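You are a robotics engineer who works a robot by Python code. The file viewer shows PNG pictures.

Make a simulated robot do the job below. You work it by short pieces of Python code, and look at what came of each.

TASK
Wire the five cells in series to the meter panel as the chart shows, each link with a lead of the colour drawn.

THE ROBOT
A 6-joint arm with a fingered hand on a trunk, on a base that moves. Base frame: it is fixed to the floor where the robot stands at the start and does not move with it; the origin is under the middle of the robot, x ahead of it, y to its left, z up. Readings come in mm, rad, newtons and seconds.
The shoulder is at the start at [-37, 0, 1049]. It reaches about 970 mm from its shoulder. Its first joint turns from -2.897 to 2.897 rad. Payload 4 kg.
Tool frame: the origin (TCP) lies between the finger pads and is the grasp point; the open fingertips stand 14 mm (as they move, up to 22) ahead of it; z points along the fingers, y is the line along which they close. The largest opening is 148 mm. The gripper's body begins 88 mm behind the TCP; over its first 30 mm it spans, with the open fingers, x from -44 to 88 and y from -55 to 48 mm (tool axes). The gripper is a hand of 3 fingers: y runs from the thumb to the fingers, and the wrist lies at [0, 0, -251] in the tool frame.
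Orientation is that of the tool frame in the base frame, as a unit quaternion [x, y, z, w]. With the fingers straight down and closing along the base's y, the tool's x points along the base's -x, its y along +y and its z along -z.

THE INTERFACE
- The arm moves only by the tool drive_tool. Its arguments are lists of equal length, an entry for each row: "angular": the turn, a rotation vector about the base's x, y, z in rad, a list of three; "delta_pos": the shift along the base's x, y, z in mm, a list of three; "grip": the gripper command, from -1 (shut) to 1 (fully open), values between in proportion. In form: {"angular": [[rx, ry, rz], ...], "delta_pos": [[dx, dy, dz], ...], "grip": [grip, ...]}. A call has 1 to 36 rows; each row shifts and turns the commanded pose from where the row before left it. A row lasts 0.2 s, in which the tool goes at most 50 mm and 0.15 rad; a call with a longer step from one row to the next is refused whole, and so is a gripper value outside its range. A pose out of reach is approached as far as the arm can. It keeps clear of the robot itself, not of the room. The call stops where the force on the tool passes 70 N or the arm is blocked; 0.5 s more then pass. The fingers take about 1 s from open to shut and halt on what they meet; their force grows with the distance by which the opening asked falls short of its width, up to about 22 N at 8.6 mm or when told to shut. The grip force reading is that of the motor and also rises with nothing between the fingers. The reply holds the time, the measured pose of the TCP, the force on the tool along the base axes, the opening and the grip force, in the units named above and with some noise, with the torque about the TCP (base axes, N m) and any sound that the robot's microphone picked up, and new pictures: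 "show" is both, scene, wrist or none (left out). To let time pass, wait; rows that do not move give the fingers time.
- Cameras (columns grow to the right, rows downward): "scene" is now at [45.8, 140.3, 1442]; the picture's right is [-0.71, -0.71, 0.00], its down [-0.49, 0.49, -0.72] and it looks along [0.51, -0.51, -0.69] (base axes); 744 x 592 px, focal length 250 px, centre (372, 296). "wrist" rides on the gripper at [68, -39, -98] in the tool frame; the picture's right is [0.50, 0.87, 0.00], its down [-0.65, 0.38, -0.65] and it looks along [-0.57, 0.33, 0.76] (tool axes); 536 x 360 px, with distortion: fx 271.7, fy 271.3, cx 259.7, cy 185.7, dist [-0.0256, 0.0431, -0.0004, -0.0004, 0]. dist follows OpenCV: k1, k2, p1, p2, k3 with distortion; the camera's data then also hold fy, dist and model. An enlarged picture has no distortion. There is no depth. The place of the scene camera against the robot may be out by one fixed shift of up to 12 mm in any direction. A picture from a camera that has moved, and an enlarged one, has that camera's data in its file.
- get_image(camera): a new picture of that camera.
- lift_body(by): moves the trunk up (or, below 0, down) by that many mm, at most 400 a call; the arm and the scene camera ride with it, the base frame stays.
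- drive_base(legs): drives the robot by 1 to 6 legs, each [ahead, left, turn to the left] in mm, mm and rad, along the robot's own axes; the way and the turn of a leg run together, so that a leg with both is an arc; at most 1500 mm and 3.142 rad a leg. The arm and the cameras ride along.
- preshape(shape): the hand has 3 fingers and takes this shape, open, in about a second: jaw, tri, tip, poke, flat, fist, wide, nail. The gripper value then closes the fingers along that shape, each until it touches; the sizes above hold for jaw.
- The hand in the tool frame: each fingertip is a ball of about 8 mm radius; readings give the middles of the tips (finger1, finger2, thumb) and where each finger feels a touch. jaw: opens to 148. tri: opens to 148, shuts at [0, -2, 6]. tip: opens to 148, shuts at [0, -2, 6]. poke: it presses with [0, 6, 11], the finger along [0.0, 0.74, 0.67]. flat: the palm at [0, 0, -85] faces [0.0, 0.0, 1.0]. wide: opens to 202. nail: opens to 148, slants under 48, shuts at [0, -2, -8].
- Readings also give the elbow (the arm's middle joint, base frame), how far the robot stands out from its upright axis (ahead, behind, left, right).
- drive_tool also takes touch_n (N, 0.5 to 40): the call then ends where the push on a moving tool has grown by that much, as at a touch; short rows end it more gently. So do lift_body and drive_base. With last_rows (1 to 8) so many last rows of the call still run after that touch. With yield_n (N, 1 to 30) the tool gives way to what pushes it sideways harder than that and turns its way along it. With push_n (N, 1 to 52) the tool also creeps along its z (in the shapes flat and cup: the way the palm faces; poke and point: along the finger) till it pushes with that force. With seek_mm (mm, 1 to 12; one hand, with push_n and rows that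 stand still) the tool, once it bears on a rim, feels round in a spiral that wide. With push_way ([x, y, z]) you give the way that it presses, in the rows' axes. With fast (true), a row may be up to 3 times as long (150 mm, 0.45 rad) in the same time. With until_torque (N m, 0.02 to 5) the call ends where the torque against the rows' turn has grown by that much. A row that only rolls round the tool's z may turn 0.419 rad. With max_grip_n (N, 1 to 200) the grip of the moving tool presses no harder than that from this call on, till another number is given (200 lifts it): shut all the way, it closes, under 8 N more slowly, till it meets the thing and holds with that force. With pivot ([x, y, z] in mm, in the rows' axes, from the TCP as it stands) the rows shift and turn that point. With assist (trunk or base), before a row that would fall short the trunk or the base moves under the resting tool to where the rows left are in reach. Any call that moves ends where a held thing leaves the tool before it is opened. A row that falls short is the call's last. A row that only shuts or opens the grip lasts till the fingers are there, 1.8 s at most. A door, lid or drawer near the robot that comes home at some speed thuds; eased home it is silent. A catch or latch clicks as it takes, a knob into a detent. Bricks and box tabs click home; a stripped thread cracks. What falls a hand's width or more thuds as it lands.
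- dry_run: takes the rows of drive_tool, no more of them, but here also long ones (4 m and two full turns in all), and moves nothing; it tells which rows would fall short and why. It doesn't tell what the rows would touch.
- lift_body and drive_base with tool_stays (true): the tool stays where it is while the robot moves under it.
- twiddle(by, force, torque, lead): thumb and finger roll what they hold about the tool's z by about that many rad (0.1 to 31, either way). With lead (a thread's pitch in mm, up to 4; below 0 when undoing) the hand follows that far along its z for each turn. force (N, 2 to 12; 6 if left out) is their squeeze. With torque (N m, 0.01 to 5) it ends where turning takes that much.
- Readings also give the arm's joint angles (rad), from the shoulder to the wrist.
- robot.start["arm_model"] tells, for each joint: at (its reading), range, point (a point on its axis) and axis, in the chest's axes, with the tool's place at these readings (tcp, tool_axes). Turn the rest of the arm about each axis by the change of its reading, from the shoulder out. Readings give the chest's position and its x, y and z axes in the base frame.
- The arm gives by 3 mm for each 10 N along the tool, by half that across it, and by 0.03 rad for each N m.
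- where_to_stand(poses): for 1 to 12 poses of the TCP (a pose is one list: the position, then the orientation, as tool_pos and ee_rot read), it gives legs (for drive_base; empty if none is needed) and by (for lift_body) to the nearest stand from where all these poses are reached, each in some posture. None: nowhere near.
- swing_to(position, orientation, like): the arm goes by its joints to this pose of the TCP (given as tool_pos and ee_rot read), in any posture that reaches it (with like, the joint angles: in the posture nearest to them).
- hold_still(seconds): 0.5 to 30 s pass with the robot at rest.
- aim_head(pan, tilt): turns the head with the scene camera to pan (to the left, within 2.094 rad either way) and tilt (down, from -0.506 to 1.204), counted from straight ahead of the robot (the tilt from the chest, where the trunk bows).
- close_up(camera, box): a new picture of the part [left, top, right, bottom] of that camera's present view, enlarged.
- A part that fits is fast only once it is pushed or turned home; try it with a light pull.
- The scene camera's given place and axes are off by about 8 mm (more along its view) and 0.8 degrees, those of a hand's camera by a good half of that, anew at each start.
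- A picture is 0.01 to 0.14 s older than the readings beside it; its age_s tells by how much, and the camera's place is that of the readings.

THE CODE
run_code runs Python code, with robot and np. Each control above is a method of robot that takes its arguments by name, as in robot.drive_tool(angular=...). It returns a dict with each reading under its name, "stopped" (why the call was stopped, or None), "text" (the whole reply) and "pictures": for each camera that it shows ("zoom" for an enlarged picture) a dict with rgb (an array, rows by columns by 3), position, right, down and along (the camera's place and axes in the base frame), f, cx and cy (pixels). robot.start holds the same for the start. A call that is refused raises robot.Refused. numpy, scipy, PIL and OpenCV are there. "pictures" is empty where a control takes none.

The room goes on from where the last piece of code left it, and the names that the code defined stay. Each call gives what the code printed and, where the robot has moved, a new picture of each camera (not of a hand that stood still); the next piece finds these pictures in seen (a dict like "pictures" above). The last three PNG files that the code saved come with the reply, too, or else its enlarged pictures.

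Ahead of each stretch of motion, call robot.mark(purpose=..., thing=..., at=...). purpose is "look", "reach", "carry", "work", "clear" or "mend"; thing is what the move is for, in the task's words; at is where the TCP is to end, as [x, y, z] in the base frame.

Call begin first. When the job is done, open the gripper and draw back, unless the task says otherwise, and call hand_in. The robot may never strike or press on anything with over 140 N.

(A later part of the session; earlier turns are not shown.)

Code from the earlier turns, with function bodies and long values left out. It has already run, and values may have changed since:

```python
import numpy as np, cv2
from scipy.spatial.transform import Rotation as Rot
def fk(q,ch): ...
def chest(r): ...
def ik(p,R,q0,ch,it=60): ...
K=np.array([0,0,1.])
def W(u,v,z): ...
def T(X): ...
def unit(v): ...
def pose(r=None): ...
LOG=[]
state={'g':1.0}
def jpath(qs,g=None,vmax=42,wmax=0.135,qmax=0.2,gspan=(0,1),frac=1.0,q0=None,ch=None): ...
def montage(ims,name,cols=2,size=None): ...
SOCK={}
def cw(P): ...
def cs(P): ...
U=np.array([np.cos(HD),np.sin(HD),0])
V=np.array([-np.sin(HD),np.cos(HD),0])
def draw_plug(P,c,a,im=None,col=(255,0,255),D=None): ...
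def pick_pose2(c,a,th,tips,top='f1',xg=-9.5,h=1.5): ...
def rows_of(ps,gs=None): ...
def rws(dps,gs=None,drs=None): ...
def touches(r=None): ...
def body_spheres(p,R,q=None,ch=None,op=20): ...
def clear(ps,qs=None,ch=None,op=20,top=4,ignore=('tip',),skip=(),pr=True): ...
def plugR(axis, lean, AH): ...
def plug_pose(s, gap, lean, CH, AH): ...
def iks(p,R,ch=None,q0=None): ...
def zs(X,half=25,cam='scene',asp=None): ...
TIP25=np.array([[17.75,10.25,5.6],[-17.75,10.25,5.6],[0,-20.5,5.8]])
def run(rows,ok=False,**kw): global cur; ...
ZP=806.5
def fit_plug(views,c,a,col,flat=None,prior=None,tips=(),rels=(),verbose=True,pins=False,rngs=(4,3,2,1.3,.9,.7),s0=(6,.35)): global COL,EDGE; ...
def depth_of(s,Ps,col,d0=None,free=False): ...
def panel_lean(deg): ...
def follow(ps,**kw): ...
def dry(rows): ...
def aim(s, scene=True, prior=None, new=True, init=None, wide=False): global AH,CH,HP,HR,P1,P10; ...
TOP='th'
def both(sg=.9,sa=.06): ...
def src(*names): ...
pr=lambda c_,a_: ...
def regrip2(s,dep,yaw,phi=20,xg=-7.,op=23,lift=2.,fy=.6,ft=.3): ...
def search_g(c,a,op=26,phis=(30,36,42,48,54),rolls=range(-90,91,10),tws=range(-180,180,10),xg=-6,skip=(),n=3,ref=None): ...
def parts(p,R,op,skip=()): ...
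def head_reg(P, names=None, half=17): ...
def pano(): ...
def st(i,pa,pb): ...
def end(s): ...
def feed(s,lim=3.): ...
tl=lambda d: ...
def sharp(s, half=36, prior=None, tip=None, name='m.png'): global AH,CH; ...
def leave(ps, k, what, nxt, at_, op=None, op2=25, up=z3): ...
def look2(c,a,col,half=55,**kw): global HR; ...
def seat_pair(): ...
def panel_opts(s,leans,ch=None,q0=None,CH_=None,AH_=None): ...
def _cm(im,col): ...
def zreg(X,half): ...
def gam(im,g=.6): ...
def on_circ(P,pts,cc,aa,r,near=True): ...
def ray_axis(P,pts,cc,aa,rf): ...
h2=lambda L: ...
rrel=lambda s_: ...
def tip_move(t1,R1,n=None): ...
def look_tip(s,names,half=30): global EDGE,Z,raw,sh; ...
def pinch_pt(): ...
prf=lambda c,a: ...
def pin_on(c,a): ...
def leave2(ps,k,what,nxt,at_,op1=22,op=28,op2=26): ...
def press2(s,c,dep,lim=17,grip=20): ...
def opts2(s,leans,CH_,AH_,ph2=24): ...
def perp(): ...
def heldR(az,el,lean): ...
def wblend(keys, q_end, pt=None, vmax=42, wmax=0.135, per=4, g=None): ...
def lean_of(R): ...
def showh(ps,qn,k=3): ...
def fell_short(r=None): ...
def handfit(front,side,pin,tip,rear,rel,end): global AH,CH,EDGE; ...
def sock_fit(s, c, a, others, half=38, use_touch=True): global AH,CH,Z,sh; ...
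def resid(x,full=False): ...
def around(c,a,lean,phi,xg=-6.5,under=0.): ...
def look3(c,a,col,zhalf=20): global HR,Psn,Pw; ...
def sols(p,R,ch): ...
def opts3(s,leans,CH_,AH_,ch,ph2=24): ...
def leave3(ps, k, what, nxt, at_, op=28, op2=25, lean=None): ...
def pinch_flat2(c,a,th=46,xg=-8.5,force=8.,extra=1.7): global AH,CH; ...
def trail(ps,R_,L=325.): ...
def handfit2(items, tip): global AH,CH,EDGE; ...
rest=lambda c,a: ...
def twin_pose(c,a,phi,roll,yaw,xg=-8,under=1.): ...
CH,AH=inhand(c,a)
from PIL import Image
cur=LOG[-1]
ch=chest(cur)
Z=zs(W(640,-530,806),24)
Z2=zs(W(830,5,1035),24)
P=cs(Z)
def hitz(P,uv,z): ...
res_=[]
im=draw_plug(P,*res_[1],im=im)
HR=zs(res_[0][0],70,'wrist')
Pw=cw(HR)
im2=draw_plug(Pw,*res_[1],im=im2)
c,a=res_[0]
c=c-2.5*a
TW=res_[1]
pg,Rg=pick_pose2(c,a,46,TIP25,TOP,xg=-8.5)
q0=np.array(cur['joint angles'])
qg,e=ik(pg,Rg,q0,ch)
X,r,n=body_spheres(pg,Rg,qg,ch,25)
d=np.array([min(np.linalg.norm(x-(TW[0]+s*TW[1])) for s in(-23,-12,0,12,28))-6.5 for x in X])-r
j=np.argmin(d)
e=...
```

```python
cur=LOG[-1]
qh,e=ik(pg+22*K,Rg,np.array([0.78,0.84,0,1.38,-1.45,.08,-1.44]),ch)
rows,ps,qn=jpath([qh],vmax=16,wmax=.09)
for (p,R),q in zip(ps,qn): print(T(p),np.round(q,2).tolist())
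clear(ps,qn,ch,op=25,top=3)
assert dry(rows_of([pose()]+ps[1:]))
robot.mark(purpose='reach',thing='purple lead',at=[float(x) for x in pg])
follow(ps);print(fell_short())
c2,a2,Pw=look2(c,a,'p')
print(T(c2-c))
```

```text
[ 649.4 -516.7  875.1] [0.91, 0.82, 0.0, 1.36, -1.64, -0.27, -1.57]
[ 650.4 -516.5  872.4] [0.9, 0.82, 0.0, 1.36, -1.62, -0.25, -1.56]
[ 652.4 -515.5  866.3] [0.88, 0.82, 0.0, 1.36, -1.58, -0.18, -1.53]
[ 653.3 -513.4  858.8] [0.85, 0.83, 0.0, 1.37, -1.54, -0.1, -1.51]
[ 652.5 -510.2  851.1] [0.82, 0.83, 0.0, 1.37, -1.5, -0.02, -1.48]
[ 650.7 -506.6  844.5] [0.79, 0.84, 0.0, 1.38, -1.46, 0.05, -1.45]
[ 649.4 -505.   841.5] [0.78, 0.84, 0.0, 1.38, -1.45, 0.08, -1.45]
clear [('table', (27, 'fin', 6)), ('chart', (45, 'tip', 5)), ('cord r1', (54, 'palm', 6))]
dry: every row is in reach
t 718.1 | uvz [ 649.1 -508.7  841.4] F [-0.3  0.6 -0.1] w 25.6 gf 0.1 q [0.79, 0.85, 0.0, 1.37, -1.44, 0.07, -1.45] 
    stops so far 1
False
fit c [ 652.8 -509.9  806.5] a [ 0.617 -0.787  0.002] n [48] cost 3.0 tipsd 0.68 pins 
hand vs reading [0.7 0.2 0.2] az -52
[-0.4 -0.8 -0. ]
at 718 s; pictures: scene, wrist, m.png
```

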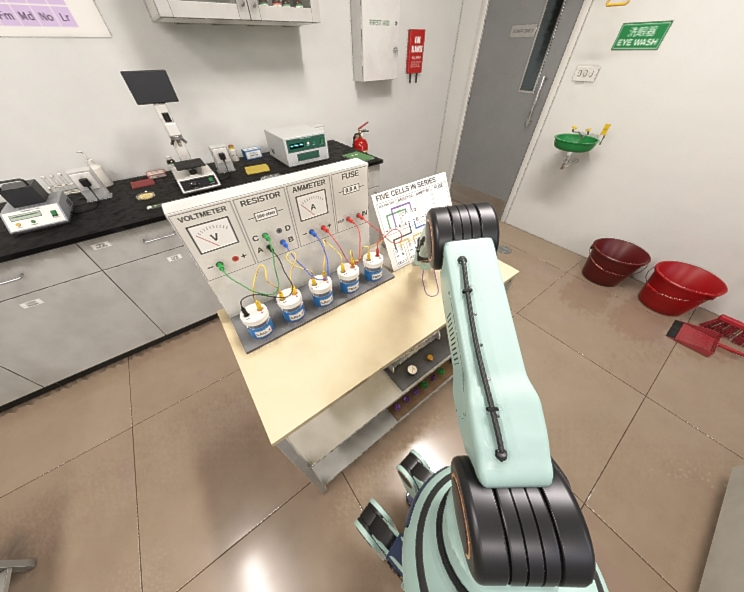

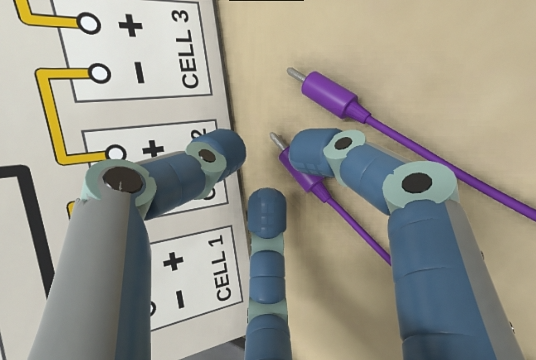

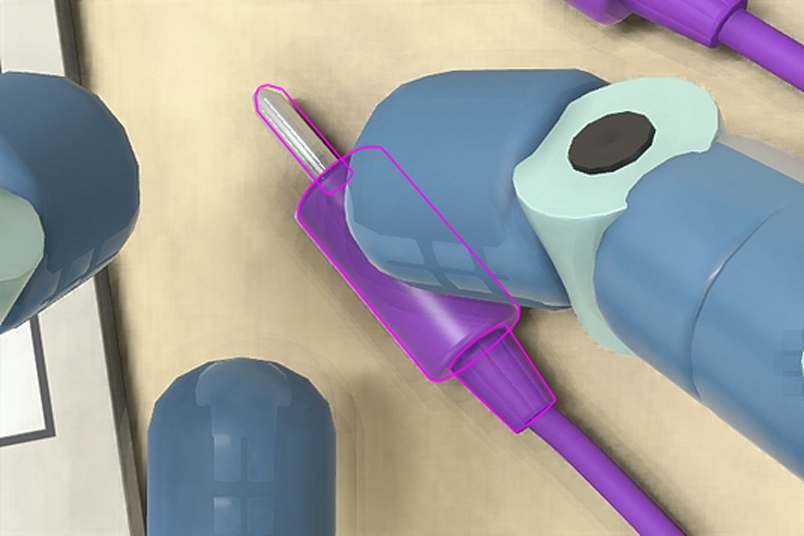

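```python
print(LOG[-1]['text'])
print(robot.dry_run(angular=[[0,0,0]],delta_pos=[[0,0,0]],grip=[state['g']])['text'])
p,R=pose(LOG[-1]);print('rot err',Rot.from_matrix(R@Rg.T).as_rotvec()*1000)
print(T(fk(np.array(LOG[-1]['joint angles']),ch)[0]),T(p))
```

```text
time: 718.1
tool_pos: [577.9, -588.4, 841.4]
ee_rot: [-0.257, 0.882, -0.38, 0.111]
force: [-0.2, 0.6, -0.1]
torque: [0.0, 0.0, 0.03]
grip_width: 25.6
gripper_force: 0.1
shape: jaw
fingertips: [[18.0, 10.2, 5.1], [-16.9, 9.7, 6.3], [-0.3, -20.9, 5.9]]
joint angles: [0.789, 0.846, 0.0, 1.368, -1.442, 0.073, -1.45]
elbow: [305.1, -222.3, 1227.9]
joints allow a turn about the tool's z of: [4.712, -1.745]
trunk travel left (down, up): [-200.0, 117.0]
robot x, y, heading: [87.4, -10.0, 0.009]
stands out: [517.0, 309.0, 359.0, 611.0]
chest position: [22.0, -7.8, 1053.7]
chest axes: [[0.9839, 0.0044, -0.1789], [-0.0045, 1.0, -0.0001], [0.1789, 0.0009, 0.9839]]
head pan, tilt: [-0.785, 0.764]
stops so far: 1
every row is in reach
fingertips at the last pose, as now bent (base frame): [[562.0, -594.0, 829.0], [592.0, -576.0, 828.0], [589.0, -603.0, 851.0]]
rot err [-3.4 -2.8 -1.6]
[ 650.5 -508.5  842. ] [ 649.1 -508.7  841.4]
at 718 s; pictures: scene, wrist
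```

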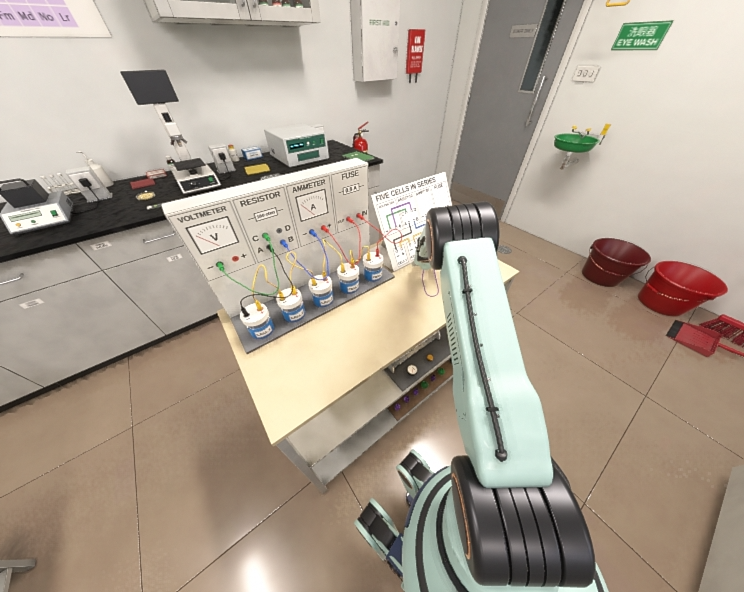

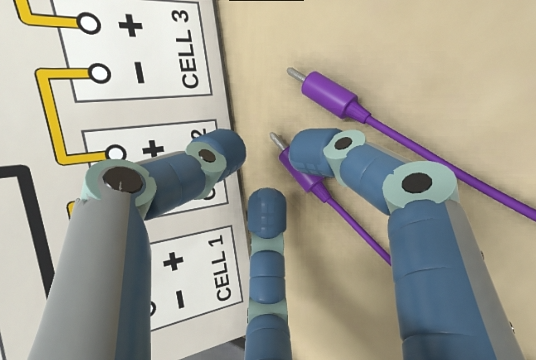

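```python
r=LOG[-1];p,R=pose(r)
with np.printoptions(precision=1): print(np.array([p+R@np.array(t) for t in r['fingertips']]))
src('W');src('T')
print(np.round(Rg.T@(p-pg-22*K),1))
```

```text
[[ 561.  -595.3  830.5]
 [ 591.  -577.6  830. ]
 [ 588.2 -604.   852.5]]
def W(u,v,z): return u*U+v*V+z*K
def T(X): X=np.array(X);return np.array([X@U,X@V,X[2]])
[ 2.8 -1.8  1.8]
at 718 s; pictures: none, as the robot has not moved
```

```python
a2=unit(a2+a);c,a=c2,a2
robot.mark(purpose='reach',thing='purple lead',at=[float(x) for x in pick_pose2(c,a,46,TIP25,TOP,xg=-8.5)[0]])
pinch_flat2(c,a,th=46)
print(np.round(CH,1),np.round(AH,2),fell_short())
```

```text
t 720.1 | uvz [ 650.1 -503.   817.7] F [-1.8  1.4  8.7] w 24.1 gf 0.1 q [0.77, 0.88, 0.0, 1.37, -1.85, 0.1, -1.02] 
    stops so far 1
   tipsW [array([ 636.1, -511.8,  808. ]), array([ 662.7, -491.3,  808. ]), array([ 662.1, -517.3,  828.9])] touchW [array([ 635.7, -513.3,  799.5]), array([ 663.5, -491.6,  799.5]), None]
t 721.2 | uvz [ 650.9 -505.1  812.3] F [-0.1  0.5  4.5] w 18.8 gf 7.9 q [0.78, 0.89, 0.0, 1.36, -1.88, 0.1, -0.99] 
    stops so far 1
   tipsW [array([ 641.8, -512.7,  808.1]), array([ 659.9, -498. ,  808.3]), array([ 657.1, -512.9,  818. ])] touchW [array([ 644.8, -510.2,  805.3]), array([ 656.2, -500.6,  805. ]), array([ 656.7, -512.4,  811.8])]
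[[11.9, 2.9, 3.1], [-11.5, 2.8, 2.9], [0.1, -11.0, 3.3]] [[8.0, 5.0, 4.9], [-6.9, 5.4, 4.9], [0.1, -6.1, 7.1]]
[1.6 0.5 7.3] [-0.  -0.7  0.7] False
at 721 s; pictures: scene, wrist
```

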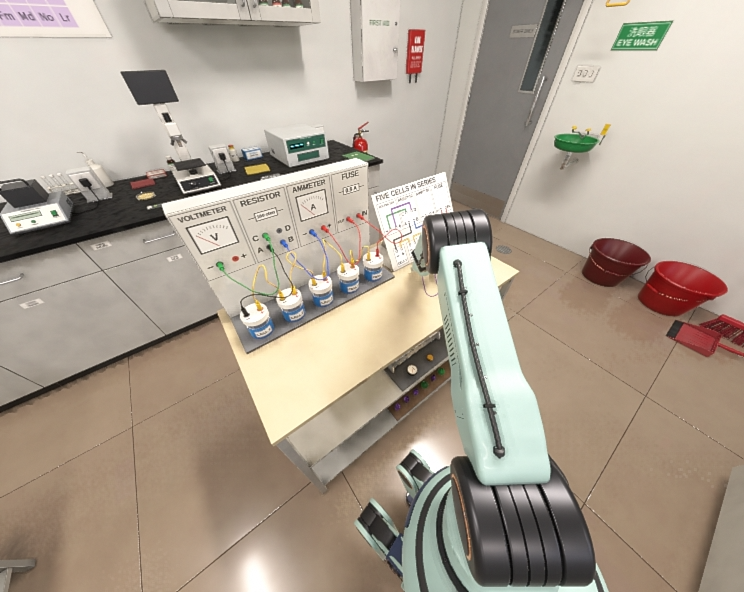

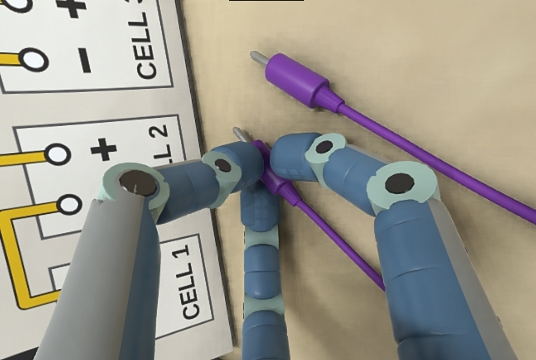

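```python
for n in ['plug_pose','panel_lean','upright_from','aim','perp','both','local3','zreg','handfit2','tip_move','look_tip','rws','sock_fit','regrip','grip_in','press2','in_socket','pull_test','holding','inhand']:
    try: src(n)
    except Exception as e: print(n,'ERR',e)
print({k:T(v) for k,v in SOCK.items()})
```

```text
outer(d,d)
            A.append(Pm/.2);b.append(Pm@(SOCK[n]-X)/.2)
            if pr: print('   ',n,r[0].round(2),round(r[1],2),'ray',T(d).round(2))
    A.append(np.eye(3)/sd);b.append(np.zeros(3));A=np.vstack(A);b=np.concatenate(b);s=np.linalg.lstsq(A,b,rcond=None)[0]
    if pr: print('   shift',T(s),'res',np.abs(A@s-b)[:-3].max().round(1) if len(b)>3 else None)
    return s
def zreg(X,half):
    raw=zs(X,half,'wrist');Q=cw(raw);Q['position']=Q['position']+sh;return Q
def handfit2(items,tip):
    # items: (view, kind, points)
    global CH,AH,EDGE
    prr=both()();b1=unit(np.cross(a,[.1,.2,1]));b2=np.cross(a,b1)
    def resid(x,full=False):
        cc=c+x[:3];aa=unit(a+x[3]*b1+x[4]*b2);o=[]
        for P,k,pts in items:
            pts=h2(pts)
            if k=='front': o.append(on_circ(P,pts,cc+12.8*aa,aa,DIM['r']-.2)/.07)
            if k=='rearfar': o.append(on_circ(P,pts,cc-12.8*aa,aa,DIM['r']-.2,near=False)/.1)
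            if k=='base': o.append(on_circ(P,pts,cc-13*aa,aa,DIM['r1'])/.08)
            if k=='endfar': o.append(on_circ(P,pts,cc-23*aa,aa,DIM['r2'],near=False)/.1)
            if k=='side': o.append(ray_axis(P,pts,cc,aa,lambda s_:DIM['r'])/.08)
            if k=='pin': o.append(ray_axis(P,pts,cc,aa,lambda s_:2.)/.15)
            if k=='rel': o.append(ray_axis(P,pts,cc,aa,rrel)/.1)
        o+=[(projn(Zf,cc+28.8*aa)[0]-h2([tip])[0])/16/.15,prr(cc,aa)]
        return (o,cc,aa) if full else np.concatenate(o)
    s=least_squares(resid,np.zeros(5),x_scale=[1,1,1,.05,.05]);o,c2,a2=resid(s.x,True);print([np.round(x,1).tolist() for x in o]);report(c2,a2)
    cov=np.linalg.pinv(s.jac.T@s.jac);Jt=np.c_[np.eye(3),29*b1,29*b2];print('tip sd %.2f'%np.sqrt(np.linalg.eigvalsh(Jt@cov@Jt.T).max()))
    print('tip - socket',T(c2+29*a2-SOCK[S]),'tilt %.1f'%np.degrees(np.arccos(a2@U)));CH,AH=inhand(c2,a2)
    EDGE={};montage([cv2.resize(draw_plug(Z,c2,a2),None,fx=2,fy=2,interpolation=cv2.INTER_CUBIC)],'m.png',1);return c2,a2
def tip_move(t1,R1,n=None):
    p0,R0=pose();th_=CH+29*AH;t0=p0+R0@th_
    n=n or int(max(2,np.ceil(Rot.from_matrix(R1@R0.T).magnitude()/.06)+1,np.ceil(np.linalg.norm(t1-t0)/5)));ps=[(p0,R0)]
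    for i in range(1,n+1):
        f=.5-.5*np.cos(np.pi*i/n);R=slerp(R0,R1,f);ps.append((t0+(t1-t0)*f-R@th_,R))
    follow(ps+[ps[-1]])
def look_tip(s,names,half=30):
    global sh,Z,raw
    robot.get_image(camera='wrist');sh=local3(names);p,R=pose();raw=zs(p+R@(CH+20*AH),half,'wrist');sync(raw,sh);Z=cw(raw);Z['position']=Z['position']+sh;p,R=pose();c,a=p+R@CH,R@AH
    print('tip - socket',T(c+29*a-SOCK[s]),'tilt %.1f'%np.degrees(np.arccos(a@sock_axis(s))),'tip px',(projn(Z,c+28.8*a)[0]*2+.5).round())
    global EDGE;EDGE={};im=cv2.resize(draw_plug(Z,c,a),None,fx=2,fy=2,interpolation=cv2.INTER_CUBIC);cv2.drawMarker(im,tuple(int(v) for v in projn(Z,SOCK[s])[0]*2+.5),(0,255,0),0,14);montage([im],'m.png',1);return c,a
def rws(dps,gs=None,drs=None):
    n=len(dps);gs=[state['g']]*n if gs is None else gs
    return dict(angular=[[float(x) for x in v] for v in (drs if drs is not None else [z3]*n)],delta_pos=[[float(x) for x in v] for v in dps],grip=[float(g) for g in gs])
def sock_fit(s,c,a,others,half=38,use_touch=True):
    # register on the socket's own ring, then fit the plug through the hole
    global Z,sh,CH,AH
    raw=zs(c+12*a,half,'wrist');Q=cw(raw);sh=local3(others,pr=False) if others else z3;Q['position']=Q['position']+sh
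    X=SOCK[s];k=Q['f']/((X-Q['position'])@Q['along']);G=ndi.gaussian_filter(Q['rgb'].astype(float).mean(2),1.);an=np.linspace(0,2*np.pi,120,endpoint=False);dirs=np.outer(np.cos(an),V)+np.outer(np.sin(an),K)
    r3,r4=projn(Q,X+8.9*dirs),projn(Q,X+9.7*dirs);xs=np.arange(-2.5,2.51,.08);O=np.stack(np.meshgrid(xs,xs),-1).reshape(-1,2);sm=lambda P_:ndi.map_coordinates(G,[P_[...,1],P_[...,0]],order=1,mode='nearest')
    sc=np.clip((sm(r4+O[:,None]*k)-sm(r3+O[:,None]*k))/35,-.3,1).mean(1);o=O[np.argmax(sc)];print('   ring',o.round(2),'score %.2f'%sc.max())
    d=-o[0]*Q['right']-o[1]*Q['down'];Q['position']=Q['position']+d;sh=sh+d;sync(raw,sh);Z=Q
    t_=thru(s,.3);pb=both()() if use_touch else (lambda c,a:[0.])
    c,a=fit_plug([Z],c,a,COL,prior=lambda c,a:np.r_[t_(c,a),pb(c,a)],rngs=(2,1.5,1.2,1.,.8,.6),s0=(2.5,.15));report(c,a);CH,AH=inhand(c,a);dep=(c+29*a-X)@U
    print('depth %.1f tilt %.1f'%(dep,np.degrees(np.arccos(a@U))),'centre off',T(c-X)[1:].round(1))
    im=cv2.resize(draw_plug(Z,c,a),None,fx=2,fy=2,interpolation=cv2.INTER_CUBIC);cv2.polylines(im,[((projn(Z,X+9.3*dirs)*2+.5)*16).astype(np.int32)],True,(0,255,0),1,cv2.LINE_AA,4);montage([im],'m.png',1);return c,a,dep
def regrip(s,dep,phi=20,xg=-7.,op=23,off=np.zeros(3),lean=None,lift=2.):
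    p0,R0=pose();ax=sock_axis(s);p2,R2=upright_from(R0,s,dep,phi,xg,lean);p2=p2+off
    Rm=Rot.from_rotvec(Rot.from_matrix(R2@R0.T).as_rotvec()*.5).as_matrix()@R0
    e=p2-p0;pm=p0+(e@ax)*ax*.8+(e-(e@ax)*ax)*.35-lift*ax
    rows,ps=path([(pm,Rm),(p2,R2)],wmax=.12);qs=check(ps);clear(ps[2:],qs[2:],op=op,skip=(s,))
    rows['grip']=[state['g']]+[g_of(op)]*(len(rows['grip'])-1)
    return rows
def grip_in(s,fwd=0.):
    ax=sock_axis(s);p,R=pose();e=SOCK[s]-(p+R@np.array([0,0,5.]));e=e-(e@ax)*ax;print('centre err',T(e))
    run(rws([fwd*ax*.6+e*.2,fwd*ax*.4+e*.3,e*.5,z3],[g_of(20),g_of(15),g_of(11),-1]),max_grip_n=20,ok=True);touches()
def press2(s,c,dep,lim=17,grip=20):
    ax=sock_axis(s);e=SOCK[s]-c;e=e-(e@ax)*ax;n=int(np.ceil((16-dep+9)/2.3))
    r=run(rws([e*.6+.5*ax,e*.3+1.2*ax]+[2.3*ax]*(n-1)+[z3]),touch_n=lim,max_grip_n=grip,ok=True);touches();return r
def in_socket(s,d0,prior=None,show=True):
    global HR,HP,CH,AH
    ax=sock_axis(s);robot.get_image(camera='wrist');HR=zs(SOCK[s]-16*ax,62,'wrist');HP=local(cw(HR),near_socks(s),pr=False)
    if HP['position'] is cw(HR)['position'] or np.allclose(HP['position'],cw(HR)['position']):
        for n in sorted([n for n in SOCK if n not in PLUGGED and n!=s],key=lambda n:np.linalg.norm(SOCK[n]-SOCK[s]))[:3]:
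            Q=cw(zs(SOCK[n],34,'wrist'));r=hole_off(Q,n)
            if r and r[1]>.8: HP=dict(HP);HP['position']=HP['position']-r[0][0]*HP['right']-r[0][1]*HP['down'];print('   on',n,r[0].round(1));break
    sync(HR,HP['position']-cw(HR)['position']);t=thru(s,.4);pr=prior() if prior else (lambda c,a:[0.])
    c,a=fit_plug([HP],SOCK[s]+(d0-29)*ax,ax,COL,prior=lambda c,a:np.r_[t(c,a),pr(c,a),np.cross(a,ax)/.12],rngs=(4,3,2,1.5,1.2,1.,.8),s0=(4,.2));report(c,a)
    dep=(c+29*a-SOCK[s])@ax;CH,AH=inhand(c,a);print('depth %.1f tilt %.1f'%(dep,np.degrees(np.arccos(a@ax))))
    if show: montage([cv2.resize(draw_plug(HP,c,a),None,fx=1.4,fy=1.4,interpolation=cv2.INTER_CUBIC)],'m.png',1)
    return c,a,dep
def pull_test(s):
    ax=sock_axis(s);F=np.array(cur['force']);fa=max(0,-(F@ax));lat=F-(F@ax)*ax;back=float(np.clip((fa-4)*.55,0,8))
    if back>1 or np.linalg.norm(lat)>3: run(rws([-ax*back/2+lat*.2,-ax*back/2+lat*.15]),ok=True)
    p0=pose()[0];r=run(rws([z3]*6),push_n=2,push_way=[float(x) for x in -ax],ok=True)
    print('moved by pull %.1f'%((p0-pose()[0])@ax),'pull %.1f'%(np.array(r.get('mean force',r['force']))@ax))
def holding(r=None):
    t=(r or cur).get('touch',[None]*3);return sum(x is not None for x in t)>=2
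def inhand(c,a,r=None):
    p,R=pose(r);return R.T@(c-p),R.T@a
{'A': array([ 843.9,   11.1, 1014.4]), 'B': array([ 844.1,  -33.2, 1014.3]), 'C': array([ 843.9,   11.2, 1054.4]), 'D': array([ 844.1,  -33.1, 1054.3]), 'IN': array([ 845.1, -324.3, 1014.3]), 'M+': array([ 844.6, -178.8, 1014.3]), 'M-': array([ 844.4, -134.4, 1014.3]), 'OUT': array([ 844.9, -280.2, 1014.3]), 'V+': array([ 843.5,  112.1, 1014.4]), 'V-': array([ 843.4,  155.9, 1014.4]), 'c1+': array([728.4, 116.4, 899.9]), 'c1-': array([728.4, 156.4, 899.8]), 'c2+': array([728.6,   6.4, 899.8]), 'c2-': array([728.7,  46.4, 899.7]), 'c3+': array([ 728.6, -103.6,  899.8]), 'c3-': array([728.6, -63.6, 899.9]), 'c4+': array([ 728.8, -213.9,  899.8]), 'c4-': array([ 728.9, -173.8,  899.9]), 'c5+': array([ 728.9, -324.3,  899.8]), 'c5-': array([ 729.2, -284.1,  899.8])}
at 721 s; pictures: none, as the robot has not moved
```

```python
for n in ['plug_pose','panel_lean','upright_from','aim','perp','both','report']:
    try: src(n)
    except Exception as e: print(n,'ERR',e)
cur=LOG[-1];ch=chest(cur)
opts3('V+',[25,35,45,55],CH,AH,ch)
```

```text
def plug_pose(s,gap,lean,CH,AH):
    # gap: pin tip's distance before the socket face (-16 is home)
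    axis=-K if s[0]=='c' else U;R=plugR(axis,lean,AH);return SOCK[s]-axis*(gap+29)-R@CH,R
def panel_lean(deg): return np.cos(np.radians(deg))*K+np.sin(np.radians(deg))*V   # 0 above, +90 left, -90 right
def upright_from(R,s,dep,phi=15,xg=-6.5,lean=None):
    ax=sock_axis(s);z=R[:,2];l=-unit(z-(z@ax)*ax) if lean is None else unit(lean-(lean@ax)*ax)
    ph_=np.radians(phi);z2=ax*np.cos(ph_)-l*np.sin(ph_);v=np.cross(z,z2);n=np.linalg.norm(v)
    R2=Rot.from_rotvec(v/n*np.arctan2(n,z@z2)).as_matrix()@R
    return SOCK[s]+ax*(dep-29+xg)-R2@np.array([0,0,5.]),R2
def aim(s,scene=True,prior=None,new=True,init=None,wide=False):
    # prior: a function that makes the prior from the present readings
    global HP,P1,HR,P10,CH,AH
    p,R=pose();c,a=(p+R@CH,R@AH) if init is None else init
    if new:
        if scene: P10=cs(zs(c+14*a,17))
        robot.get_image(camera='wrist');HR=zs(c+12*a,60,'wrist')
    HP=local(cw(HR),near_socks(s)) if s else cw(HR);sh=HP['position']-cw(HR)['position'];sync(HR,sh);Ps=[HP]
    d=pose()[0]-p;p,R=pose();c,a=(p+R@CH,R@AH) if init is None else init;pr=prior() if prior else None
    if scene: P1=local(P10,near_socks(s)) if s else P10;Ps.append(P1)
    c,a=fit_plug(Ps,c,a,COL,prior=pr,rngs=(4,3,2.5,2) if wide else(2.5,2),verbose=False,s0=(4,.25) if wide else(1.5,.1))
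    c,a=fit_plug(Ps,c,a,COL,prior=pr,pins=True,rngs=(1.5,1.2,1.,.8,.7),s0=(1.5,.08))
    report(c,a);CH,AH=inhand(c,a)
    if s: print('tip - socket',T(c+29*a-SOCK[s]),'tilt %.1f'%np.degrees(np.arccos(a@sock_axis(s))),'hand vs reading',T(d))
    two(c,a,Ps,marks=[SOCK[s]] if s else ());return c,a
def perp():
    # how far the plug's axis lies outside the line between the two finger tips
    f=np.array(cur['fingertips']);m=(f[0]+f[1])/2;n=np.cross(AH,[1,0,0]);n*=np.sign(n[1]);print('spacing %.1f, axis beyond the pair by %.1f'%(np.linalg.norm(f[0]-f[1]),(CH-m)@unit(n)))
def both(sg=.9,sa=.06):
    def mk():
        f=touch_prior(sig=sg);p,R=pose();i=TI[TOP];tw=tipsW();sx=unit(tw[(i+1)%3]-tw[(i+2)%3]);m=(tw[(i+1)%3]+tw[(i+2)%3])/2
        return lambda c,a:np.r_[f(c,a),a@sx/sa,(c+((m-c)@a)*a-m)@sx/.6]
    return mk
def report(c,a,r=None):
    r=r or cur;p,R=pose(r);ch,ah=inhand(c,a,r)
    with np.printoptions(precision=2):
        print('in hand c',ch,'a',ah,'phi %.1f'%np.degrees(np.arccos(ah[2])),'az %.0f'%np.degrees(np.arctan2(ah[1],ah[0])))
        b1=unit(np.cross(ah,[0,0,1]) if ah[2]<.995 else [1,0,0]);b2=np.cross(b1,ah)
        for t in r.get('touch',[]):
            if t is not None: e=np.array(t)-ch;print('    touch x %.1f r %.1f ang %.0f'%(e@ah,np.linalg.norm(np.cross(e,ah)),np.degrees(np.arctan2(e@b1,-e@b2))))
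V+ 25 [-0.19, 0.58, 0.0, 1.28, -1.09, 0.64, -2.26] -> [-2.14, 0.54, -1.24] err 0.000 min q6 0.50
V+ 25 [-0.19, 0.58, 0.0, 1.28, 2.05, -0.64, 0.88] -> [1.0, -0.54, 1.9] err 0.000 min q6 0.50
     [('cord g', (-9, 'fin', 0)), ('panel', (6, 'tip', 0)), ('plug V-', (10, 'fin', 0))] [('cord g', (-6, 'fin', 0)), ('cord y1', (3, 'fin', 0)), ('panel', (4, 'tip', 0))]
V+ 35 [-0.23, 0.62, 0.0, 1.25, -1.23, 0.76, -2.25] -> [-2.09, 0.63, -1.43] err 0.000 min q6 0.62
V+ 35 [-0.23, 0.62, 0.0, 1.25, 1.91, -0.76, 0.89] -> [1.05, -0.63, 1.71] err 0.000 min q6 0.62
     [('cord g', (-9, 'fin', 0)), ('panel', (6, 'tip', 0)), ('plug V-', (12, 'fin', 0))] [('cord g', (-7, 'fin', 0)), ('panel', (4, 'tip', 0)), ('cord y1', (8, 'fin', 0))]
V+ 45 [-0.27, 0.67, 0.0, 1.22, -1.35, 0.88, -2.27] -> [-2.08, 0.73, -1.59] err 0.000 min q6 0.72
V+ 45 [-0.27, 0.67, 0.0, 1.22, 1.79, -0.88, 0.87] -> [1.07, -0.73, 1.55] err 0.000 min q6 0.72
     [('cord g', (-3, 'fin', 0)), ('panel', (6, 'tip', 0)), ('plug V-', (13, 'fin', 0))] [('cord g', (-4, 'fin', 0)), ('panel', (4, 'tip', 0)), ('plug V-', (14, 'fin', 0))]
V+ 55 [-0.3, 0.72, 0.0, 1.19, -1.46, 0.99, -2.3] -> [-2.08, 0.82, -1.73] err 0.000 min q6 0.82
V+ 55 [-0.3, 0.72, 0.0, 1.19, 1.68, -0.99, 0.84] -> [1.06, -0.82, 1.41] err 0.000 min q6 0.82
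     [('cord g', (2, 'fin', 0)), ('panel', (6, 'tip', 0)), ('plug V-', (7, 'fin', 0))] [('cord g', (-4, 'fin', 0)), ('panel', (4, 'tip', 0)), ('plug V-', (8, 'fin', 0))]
at 721 s; pictures: none, as the robot has not moved
```

```python
def key_q(X,az,pit,lean,q):
    a_=np.cos(np.radians(pit))*(np.cos(np.radians(az))*U+np.sin(np.radians(az))*V)+np.sin(np.radians(pit))*K
    l_=unit(np.cross(K,a_));up=np.cross(a_,l_);lv=np.cos(np.radians(lean))*up+np.sin(np.radians(lean))*l_
    R=plugR(a_,lv,AH);q,e=ik(X-R@CH,R,q,ch);return q,e
q=np.array(cur['joint angles']);KEYS=[]
spec=[((648,-500,836),-48,3,0),((615,-430,862),-22,8,0),((585,-300,885),15,12,0),((562,-100,905),45,15,3),((560,130,930),55,18,8),((566,245,985),52,22,14),((620,280,1040),38,22,22),((680,228,1072),18,16,32),((722,142,1068),4,10,42),((765,115,1042),0,4,47)]
for X,az,pit,le in spec:
    q,e=key_q(W(*X),az,pit,le,q);print(X,np.round(q,2).tolist(),round(e,4));KEYS.append((W(*X),q[4:].copy()))
pe,Re=plug_pose('V+',9,panel_lean(48),CH,AH);qe,e=ik(pe,Re,q,ch);print(np.round(qe,2).tolist(),e)
```

```text
(648, -500, 836) [0.78, 0.82, 0.0, 1.47, -2.62, 0.14, -0.29] 0.0001
(615, -430, 862) [0.89, 0.64, 0.0, 2.0, -2.86, 0.68, 0.42] 1.0266
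(585, -300, 885) [1.13, 0.38, 0.0, 2.57, -2.86, 1.32, 0.07] 2.0037
(562, -100, 905) [1.17, 0.02, 0.0, 2.57, -2.86, 2.01, -0.24] 3.0469
(560, 130, 930) [0.45, 0.08, 0.0, 2.57, -2.86, 1.63, -0.1] 2.1453
(566, 245, 985) [-0.12, 0.17, 0.0, 2.57, -2.86, 1.01, -0.14] 0.9783
(620, 280, 1040) [-0.39, 0.18, 0.0, 2.2, -2.86, 0.67, -0.58] 0.047
(680, 228, 1072) [-0.47, 0.25, 0.0, 1.92, -1.99, 0.74, -1.41] 0.0
(722, 142, 1068) [-0.39, 0.37, 0.0, 1.71, -1.67, 0.91, -1.8] 0.0
(765, 115, 1042) [-0.33, 0.52, 0.0, 1.49, -1.52, 0.94, -2.05] 0.0
[-0.29, 0.65, 0.0, 1.28, -1.41, 0.92, -2.23] 7.284904319240532e-08
at 721 s; pictures: none, as the robot has not moved
```

```python
def key_R(az,pit,lean):
    a_=np.cos(np.radians(pit))*(np.cos(np.radians(az))*U+np.sin(np.radians(az))*V)+np.sin(np.radians(pit))*K
    l_=unit(np.cross(K,a_));up=np.cross(a_,l_);lv=np.cos(np.radians(lean))*up+np.sin(np.radians(lean))*l_
    return plugR(a_,lv,AH)
for X,az,pit,le in spec:
    R=key_R(az,pit,le);print(X,az,pit,[np.round(q,2).tolist() for q in iks(W(*X)-R@CH,R,ch)])
print([j['range'] for j in robot.start['arm_model']['joints']] if 'joints' in robot.start['arm_model'] else robot.start['arm_model'])
```

```text
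(648, -500, 836) -48 3 [[0.78, 0.82, 0.0, 1.47, -2.62, 0.14, -0.29], [0.78, 0.82, 0.0, 1.47, 0.52, -0.14, 2.85]]
(615, -430, 862) -22 8 [[0.89, 0.68, 0.0, 1.79, -0.79, -0.54, -2.53], [0.89, 0.68, 0.0, 1.79, 2.35, 0.54, 0.61]]
(585, -300, 885) 15 12 [[0.97, 0.62, 0.0, 1.91, -1.39, -1.0, -2.52], [0.97, 0.62, 0.0, 1.91, 1.75, 1.0, 0.62]]
(562, -100, 905) 45 15 [[0.77, 0.5, 0.0, 2.1, -1.56, -1.16, -2.73], [0.77, 0.5, 0.0, 2.1, 1.58, 1.16, 0.42]]
(560, 130, 930) 55 18 [[0.26, 0.33, 0.0, 2.33, -1.13, -1.02, -2.96], [0.26, 0.33, 0.0, 2.33, 2.01, 1.02, 0.18]]
(566, 245, 985) 52 22 [[-0.12, 0.21, 0.0, 2.37, 2.56, 0.87, -0.04]]
(620, 280, 1040) 38 22 [[-0.39, 0.18, 0.0, 2.19, 0.24, -0.67, 2.56]]
(680, 228, 1072) 18 16 [[-0.47, 0.25, 0.0, 1.92, -1.99, 0.74, -1.41], [-0.47, 0.25, 0.0, 1.92, 1.15, -0.74, 1.73]]
(722, 142, 1068) 4 10 [[-0.39, 0.37, 0.0, 1.71, -1.67, 0.91, -1.8], [-0.39, 0.37, 0.0, 1.71, 1.47, -0.91, 1.35]]
(765, 115, 1042) 0 4 [[-0.33, 0.52, 0.0, 1.49, -1.52, 0.94, -2.05], [-0.33, 0.52, 0.0, 1.49, 1.63, -0.94, 1.09]]
{'at': [-0.14992, -0.10681, 0.0, 1.19066, -0.0281, 1.8792, -1.43169], 'range': [[-2.86234, 2.86234], [-1.46608, 2.05949], [0.0, 0.0], [0.03491, 2.56563], [-2.86234, 2.86234], [-2.00713, 2.00713], [-3.00197, 3.00197]], 'point': [[30.0, 0.0, -167.5], [30.0, 0.0, 0.0], [18.2, -1.8, 111.7], [27.9, -0.3, 376.3], [106.9, 11.6, 461.7], [312.3, 42.6, 571.7], [324.9, 42.6, 502.8]], 'axis': [[0.0, 0.0, -1.0], [-0.1494, 0.9888, 0.0], [0.0, 0.0, 0.0], [-0.1494, 0.9888, 0.0], [0.8738, 0.132, 0.468], [-0.1363, 0.9904, -0.0249], [0.1795, 0.0, -0.9838]], 'slides': [False, False, False, False, False, False, False], 'tcp': [357.3, 42.6, 325.0], 'tool_axes': [[-0.9838, 0.0001, -0.1795], [0.0001, 1.0, 0.0], [0.1795, 0.0, -0.9838]]}
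at 721 s; pictures: none, as the robot has not moved
```

```python
cur=LOG[-1]
KK=[((648,-502,834),(-1.75,.06,-1.12)),((618,-432,860),(-1.3,-.45,-1.9)),((586,-300,885),(-1.36,-.98,-2.45)),((562,-100,905),(-1.5,-1.15,-2.68)),((560,130,930),(-1.2,-1.,-2.8)),((566,245,985),(-1.05,-.7,-2.65)),((620,280,1040),(-1.25,-.15,-2.3)),((680,228,1070),(-1.58,.55,-1.95)),((724,144,1066),(-1.6,.88,-1.88)),((768,115,1040),(-1.5,.94,-2.07))]
rows,ps,qn=wblend([(W(*k),np.array(w)) for k,w in KK],qe,pt=CH,vmax=32,wmax=.11)
tr=trail(ps,T(TW[0]-23*TW[1])[:2],285.)
for i,((p,R),q,(t,d)) in enumerate(zip(ps,qn,tr)):
    if i%2==0 or i==len(ps)-1:
        a_=R@AH;X=T(p+R@CH);pull=unit(X-np.r_[t,806])
        print(i,X.round(0),np.round(q,2).tolist(),'az %.0f pit %.0f'%(np.degrees(np.arctan2(a_@V,a_@U)),np.degrees(np.arcsin(a_[2]))),'twin',t.round(0),'off %.0f'%np.degrees(np.arccos(T(a_)@pull)))
print(len(ps));clear(ps[3:],qn[3:],ch,op=18,top=6)
```

```text
0 [ 653. -510.  807.] [0.78, 0.89, 0.0, 1.36, -1.88, 0.1, -0.99] az -51 pit -0 twin [ 616. -532.] off 82
2 [ 647. -498.  838.] [0.79, 0.81, 0.0, 1.43, -1.7, 0.03, -1.18] az -49 pit -1 twin [ 616. -532.] off 96
4 [ 633. -468.  851.] [0.85, 0.73, 0.0, 1.55, -1.42, -0.2, -1.57] az -39 pit -3 twin [ 616. -532.] off 111
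6 [ 621. -437.  858.] [0.9, 0.69, 0.0, 1.66, -1.3, -0.42, -1.86] az -27 pit -1 twin [ 616. -532.] off 111
8 [ 611. -404.  866.] [0.94, 0.66, 0.0, 1.74, -1.31, -0.6, -2.07] az -15 pit 2 twin [ 616. -532.] off 104
10 [ 600. -365.  874.] [0.96, 0.64, 0.0, 1.82, -1.32, -0.78, -2.25] az -3 pit 7 twin [ 616. -532.] off 95
12 [ 589. -312.  883.] [0.97, 0.62, 0.0, 1.91, -1.35, -0.96, -2.42] az 9 pit 11 twin [ 616. -532.] off 85
14 [ 579. -249.  890.] [0.93, 0.58, 0.0, 2.0, -1.4, -1.05, -2.53] az 18 pit 13 twin [ 615. -525.] off 76
16 [ 569. -186.  896.] [0.88, 0.54, 0.0, 2.06, -1.46, -1.11, -2.61] az 28 pit 15 twin [ 602. -465.] off 66
18 [ 564. -123.  902.] [0.8, 0.51, 0.0, 2.12, -1.5, -1.15, -2.66] az 37 pit 15 twin [ 592. -404.] off 56
20 [562. -59. 908.] [0.7, 0.46, 0.0, 2.17, -1.48, -1.14, -2.71] az 43 pit 16 twin [ 583. -342.] off 48
22 [561.   4. 914.] [0.57, 0.42, 0.0, 2.23, -1.41, -1.11, -2.75] az 47 pit 17 twin [ 575. -279.] off 44
24 [561.  67. 920.] [0.43, 0.37, 0.0, 2.28, -1.3, -1.07, -2.79] az 49 pit 17 twin [ 569. -215.] off 40
26 [561. 129. 930.] [0.27, 0.33, 0.0, 2.3, -1.2, -1.0, -2.8] az 52 pit 17 twin [ 565. -149.] off 37
28 [562. 189. 950.] [0.11, 0.27, 0.0, 2.29, -1.11, -0.9, -2.76] az 54 pit 17 twin [561. -80.] off 35
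30 [566. 243. 982.] [-0.05, 0.18, 0.0, 2.25, -1.05, -0.72, -2.66] az 53 pit 15 twin [559.  -7.] off 38
32 [ 598.  274. 1023.] [-0.2, 0.12, 0.0, 2.08, -1.16, -0.36, -2.43] az 49 pit 8 twin [563.  65.] off 46
34 [ 632.  277. 1048.] [-0.31, 0.13, 0.0, 1.95, -1.32, -0.01, -2.22] az 41 pit 3 twin [573. 109.] off 56
36 [ 654.  259. 1062.] [-0.39, 0.15, 0.0, 1.88, -1.47, 0.26, -2.07] az 33 pit 2 twin [579. 125.] off 61
38 [ 676.  233. 1070.] [-0.43, 0.2, 0.0, 1.83, -1.57, 0.51, -1.96] az 24 pit 3 twin [581. 128.] off 61
40 [ 698.  192. 1069.] [-0.42, 0.28, 0.0, 1.77, -1.59, 0.72, -1.91] az 14 pit 5 twin [581. 128.] off 59
42 [ 727.  141. 1064.] [-0.38, 0.38, 0.0, 1.67, -1.59, 0.89, -1.89] az 4 pit 7 twin [581. 128.] off 53
44 [ 775.  115. 1036.] [-0.32, 0.55, 0.0, 1.44, -1.49, 0.94, -2.1] az -0 pit 3 twin [581. 128.] off 47
46 [ 806.  112. 1014.] [-0.29, 0.65, 0.0, 1.28, -1.41, 0.92, -2.23] az -0 pit -0 twin [585. 128.] off 43
47
clear [('cord g', (-7, 'fin', 42)), ('plug V-', (11, 'fin', 43)), ('panel', (18, 'tip', 43)), ('cord y1', (25, 'fin', 42)), ('cord k', (27, 'fin', 42)), ('table', (37, 'fin', 0))]
at 721 s; pictures: none, as the robot has not moved
```

```python
robot.mark(purpose='carry',thing='purple lead to V+',at=[float(x) for x in pe])
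run(rws([2*K,4*K,6*K,7*K,8*K]),ok=True);touches();print(cur['touch'],fell_short())
```

```text
t 722.7 | uvz [ 648.9 -502.9  838.2] F [-0.1 -0.  -0.6] w 18.2 gf 7.8 q [0.78, 0.84, 0.0, 1.38, -1.58, 0.09, -1.3] 
    stops so far 1
   tipsW [array([ 639.6, -510.3,  832.5]), array([ 658.4, -495.7,  832. ]), array([ 654.5, -509.8,  844.9])] touchW [array([ 644.6, -506.5,  833. ]), array([ 653.9, -499.2,  832.3]), array([ 655. , -509.7,  836.6])]
[[5.6, 3.7, 3.6], [-6.2, 4.1, 4.3], [-0.4, -5.1, 7.8]] False
at 723 s; pictures: scene, wrist
```

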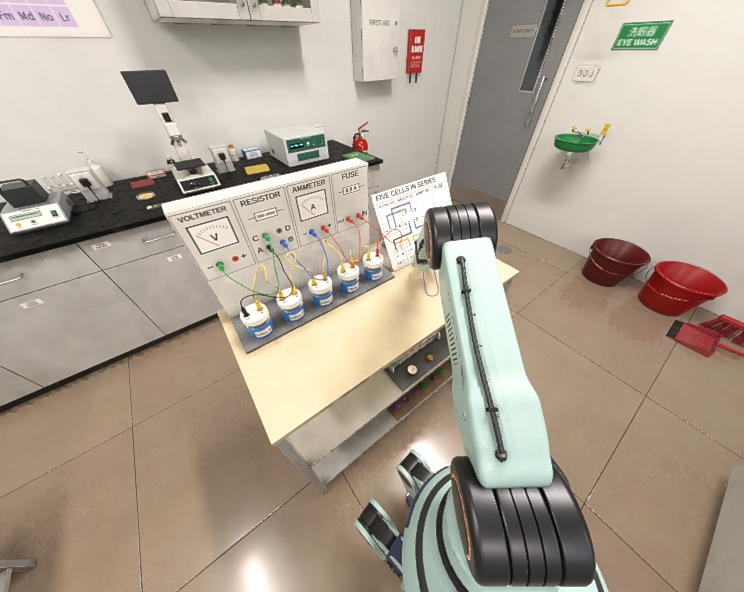

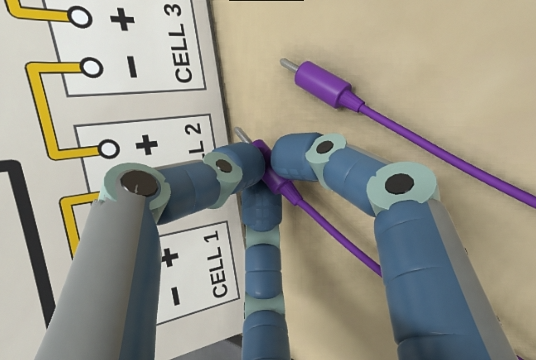

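```python
c,a=aim(None,scene=False,prior=both());perp()
cur=LOG[-1]
pe,Re=plug_pose('V+',9,panel_lean(50),CH,AH);qe,e=ik(pe,Re,qe,ch)
KK2=KK[1:-1]+[((770,113,1046),(-1.52,.95,-2.07))]
rows,ps,qn=wblend([(W(*k),np.array(w)) for k,w in KK2],qe,pt=CH,vmax=32,wmax=.11)
print(len(ps),[T(p).round(0).tolist() for p,R in ps[:4]])
for i in range(len(ps)-6,len(ps)): print(i,T(ps[i][0]),clear([ps[i]],[qn[i]],ch,op=18,top=3,pr=False))
i1=int(np.argmin([abs(T(p)[1]-140)+abs(T(p)[0]-560) for p,R in ps]));print(i1)
print(dry(rows_of([pose()]+ps[1:])))
```

```text
fit c [ 653.4 -509.9  829.8] a [ 0.627 -0.779  0.012] n [35] cost 5.6 tipsd 1.43 pins [(-0.0, 2.8)]
in hand c [-0.09  0.84 10.76] a [ 0.01 -0.7   0.72] phi 44.1 az -90
    touch x -7.1 r 6.4 ang -63
    touch x -6.9 r 6.4 ang 71
    touch x 2.0 r 6.3 ang 3
spacing 23.8, axis beyond the pair by 2.1
46 [[649.0, -503.0, 838.0], [645.0, -498.0, 841.0], [638.0, -486.0, 847.0], [628.0, -469.0, 854.0]]
40 [ 702.3  167.7 1073.2] [('cord g', (68, 'tip', 0)), ('cord k', (84, 'tip', 0)), ('cord y1', (91, 'tip', 0))]
41 [ 721.1  143.  1069.5] [('cord g', (47, 'tip', 0)), ('cord y1', (67, 'tip', 0)), ('cord k', (69, 'fin', 0))]
42 [ 744.5  124.4 1060.6] [('cord g', (29, 'fin', 0)), ('cord y1', (46, 'tip', 0)), ('cord k', (54, 'fin', 0))]
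43 [ 771.  119. 1045.] [('cord g', (9, 'fin', 0)), ('cord y1', (35, 'tip', 0)), ('cord k', (38, 'fin', 0))]
44 [ 791.5  118.5 1027.8] [('cord g', (-8, 'fin', 0)), ('plug V-', (20, 'fin', 0)), ('panel', (27, 'tip', 0))]
45 [ 799.1  118.8 1019.9] [('cord g', (-4, 'fin', 0)), ('plug V-', (11, 'fin', 0)), ('panel', (20, 'tip', 0))]
25
dry: every row is in reach
True
at 723 s; pictures: scene, wrist, m.png
```

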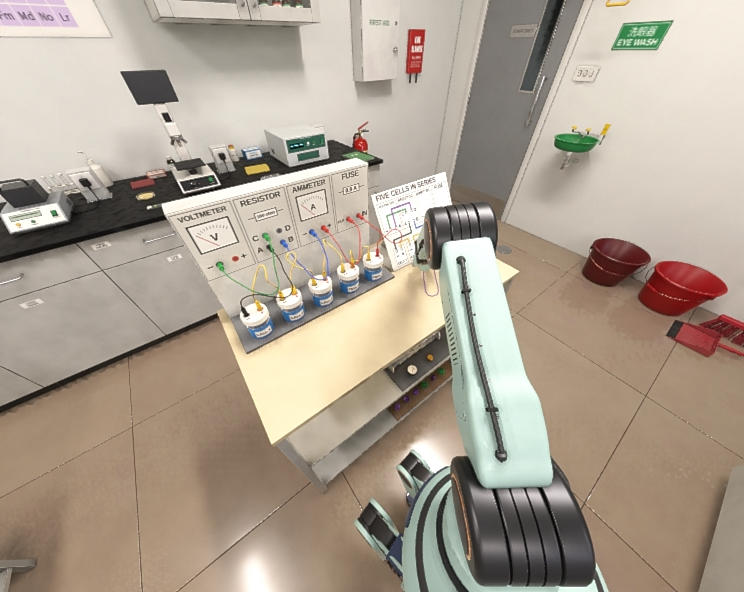

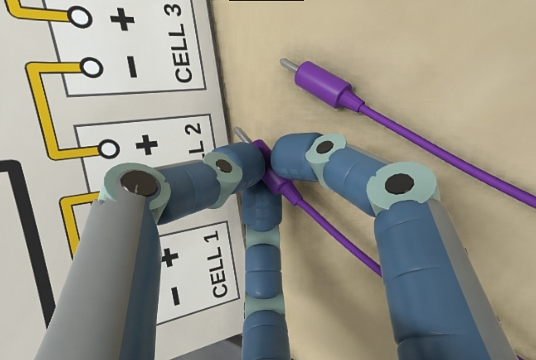

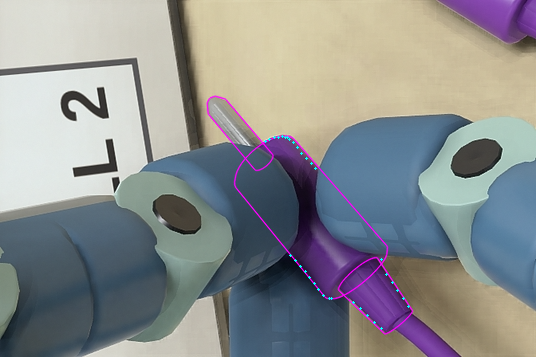

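```python
follow(ps[:i1+1]);touches();print(cur['touch'],fell_short())
```

```text
t 728.1 | uvz [555.2 125.9 934. ] F [-0.6  1.3 -1.1] w 18.1 gf 7.9 q [0.27, 0.32, 0.0, 2.31, -1.19, -0.99, -2.8] 
    stops so far 1
   tipsW [array([565.2, 118.8, 929.4]), array([547.4, 134.9, 927.8]), array([559.7, 131.6, 942.4])] touchW [array([560.3, 123. , 928.5]), array([552. , 131.1, 926.6]), None]
[[5.6, 4.6, 3.4], [-6.0, 5.5, 5.1], None] False
at 728 s; pictures: scene, wrist
```

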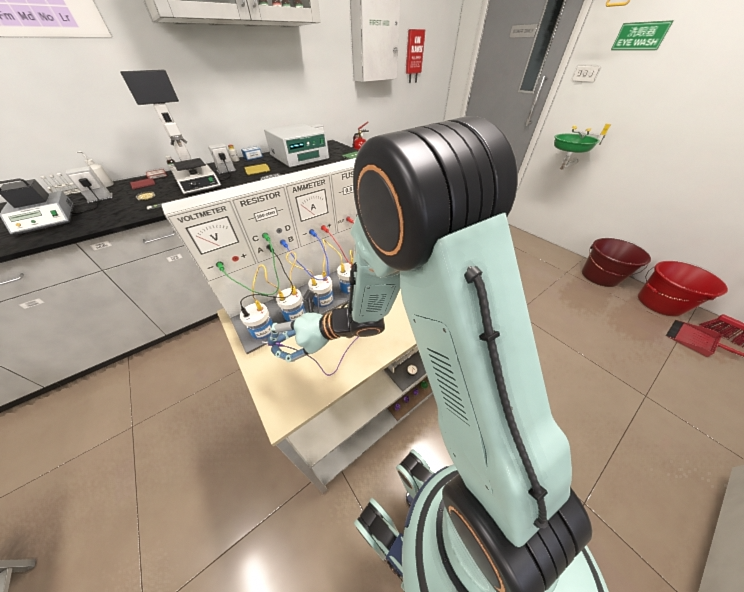

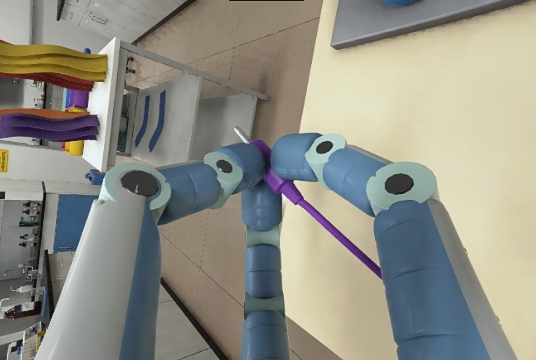

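```python
Zs=zs(W(560,-40,830),62)
c,a=aim(None,scene=False,prior=both());perp()
Image.fromarray(Zs['rgb']).save('s.png')
```

```text
fit c [561.6 132.5 926.7] a [0.601 0.738 0.309] n [31] cost 5.9 tipsd 1.71 pins [(-0.0, 1.9)]
in hand c [ 0.15  1.08 11.3 ] a [ 0.02 -0.71  0.71] phi 44.9 az -89
    touch x -8.0 r 6.4 ang -60
    touch x -7.6 r 6.1 ang 79
spacing 24.1, axis beyond the pair by 3.1
at 728 s; pictures: m.png, s.png
```

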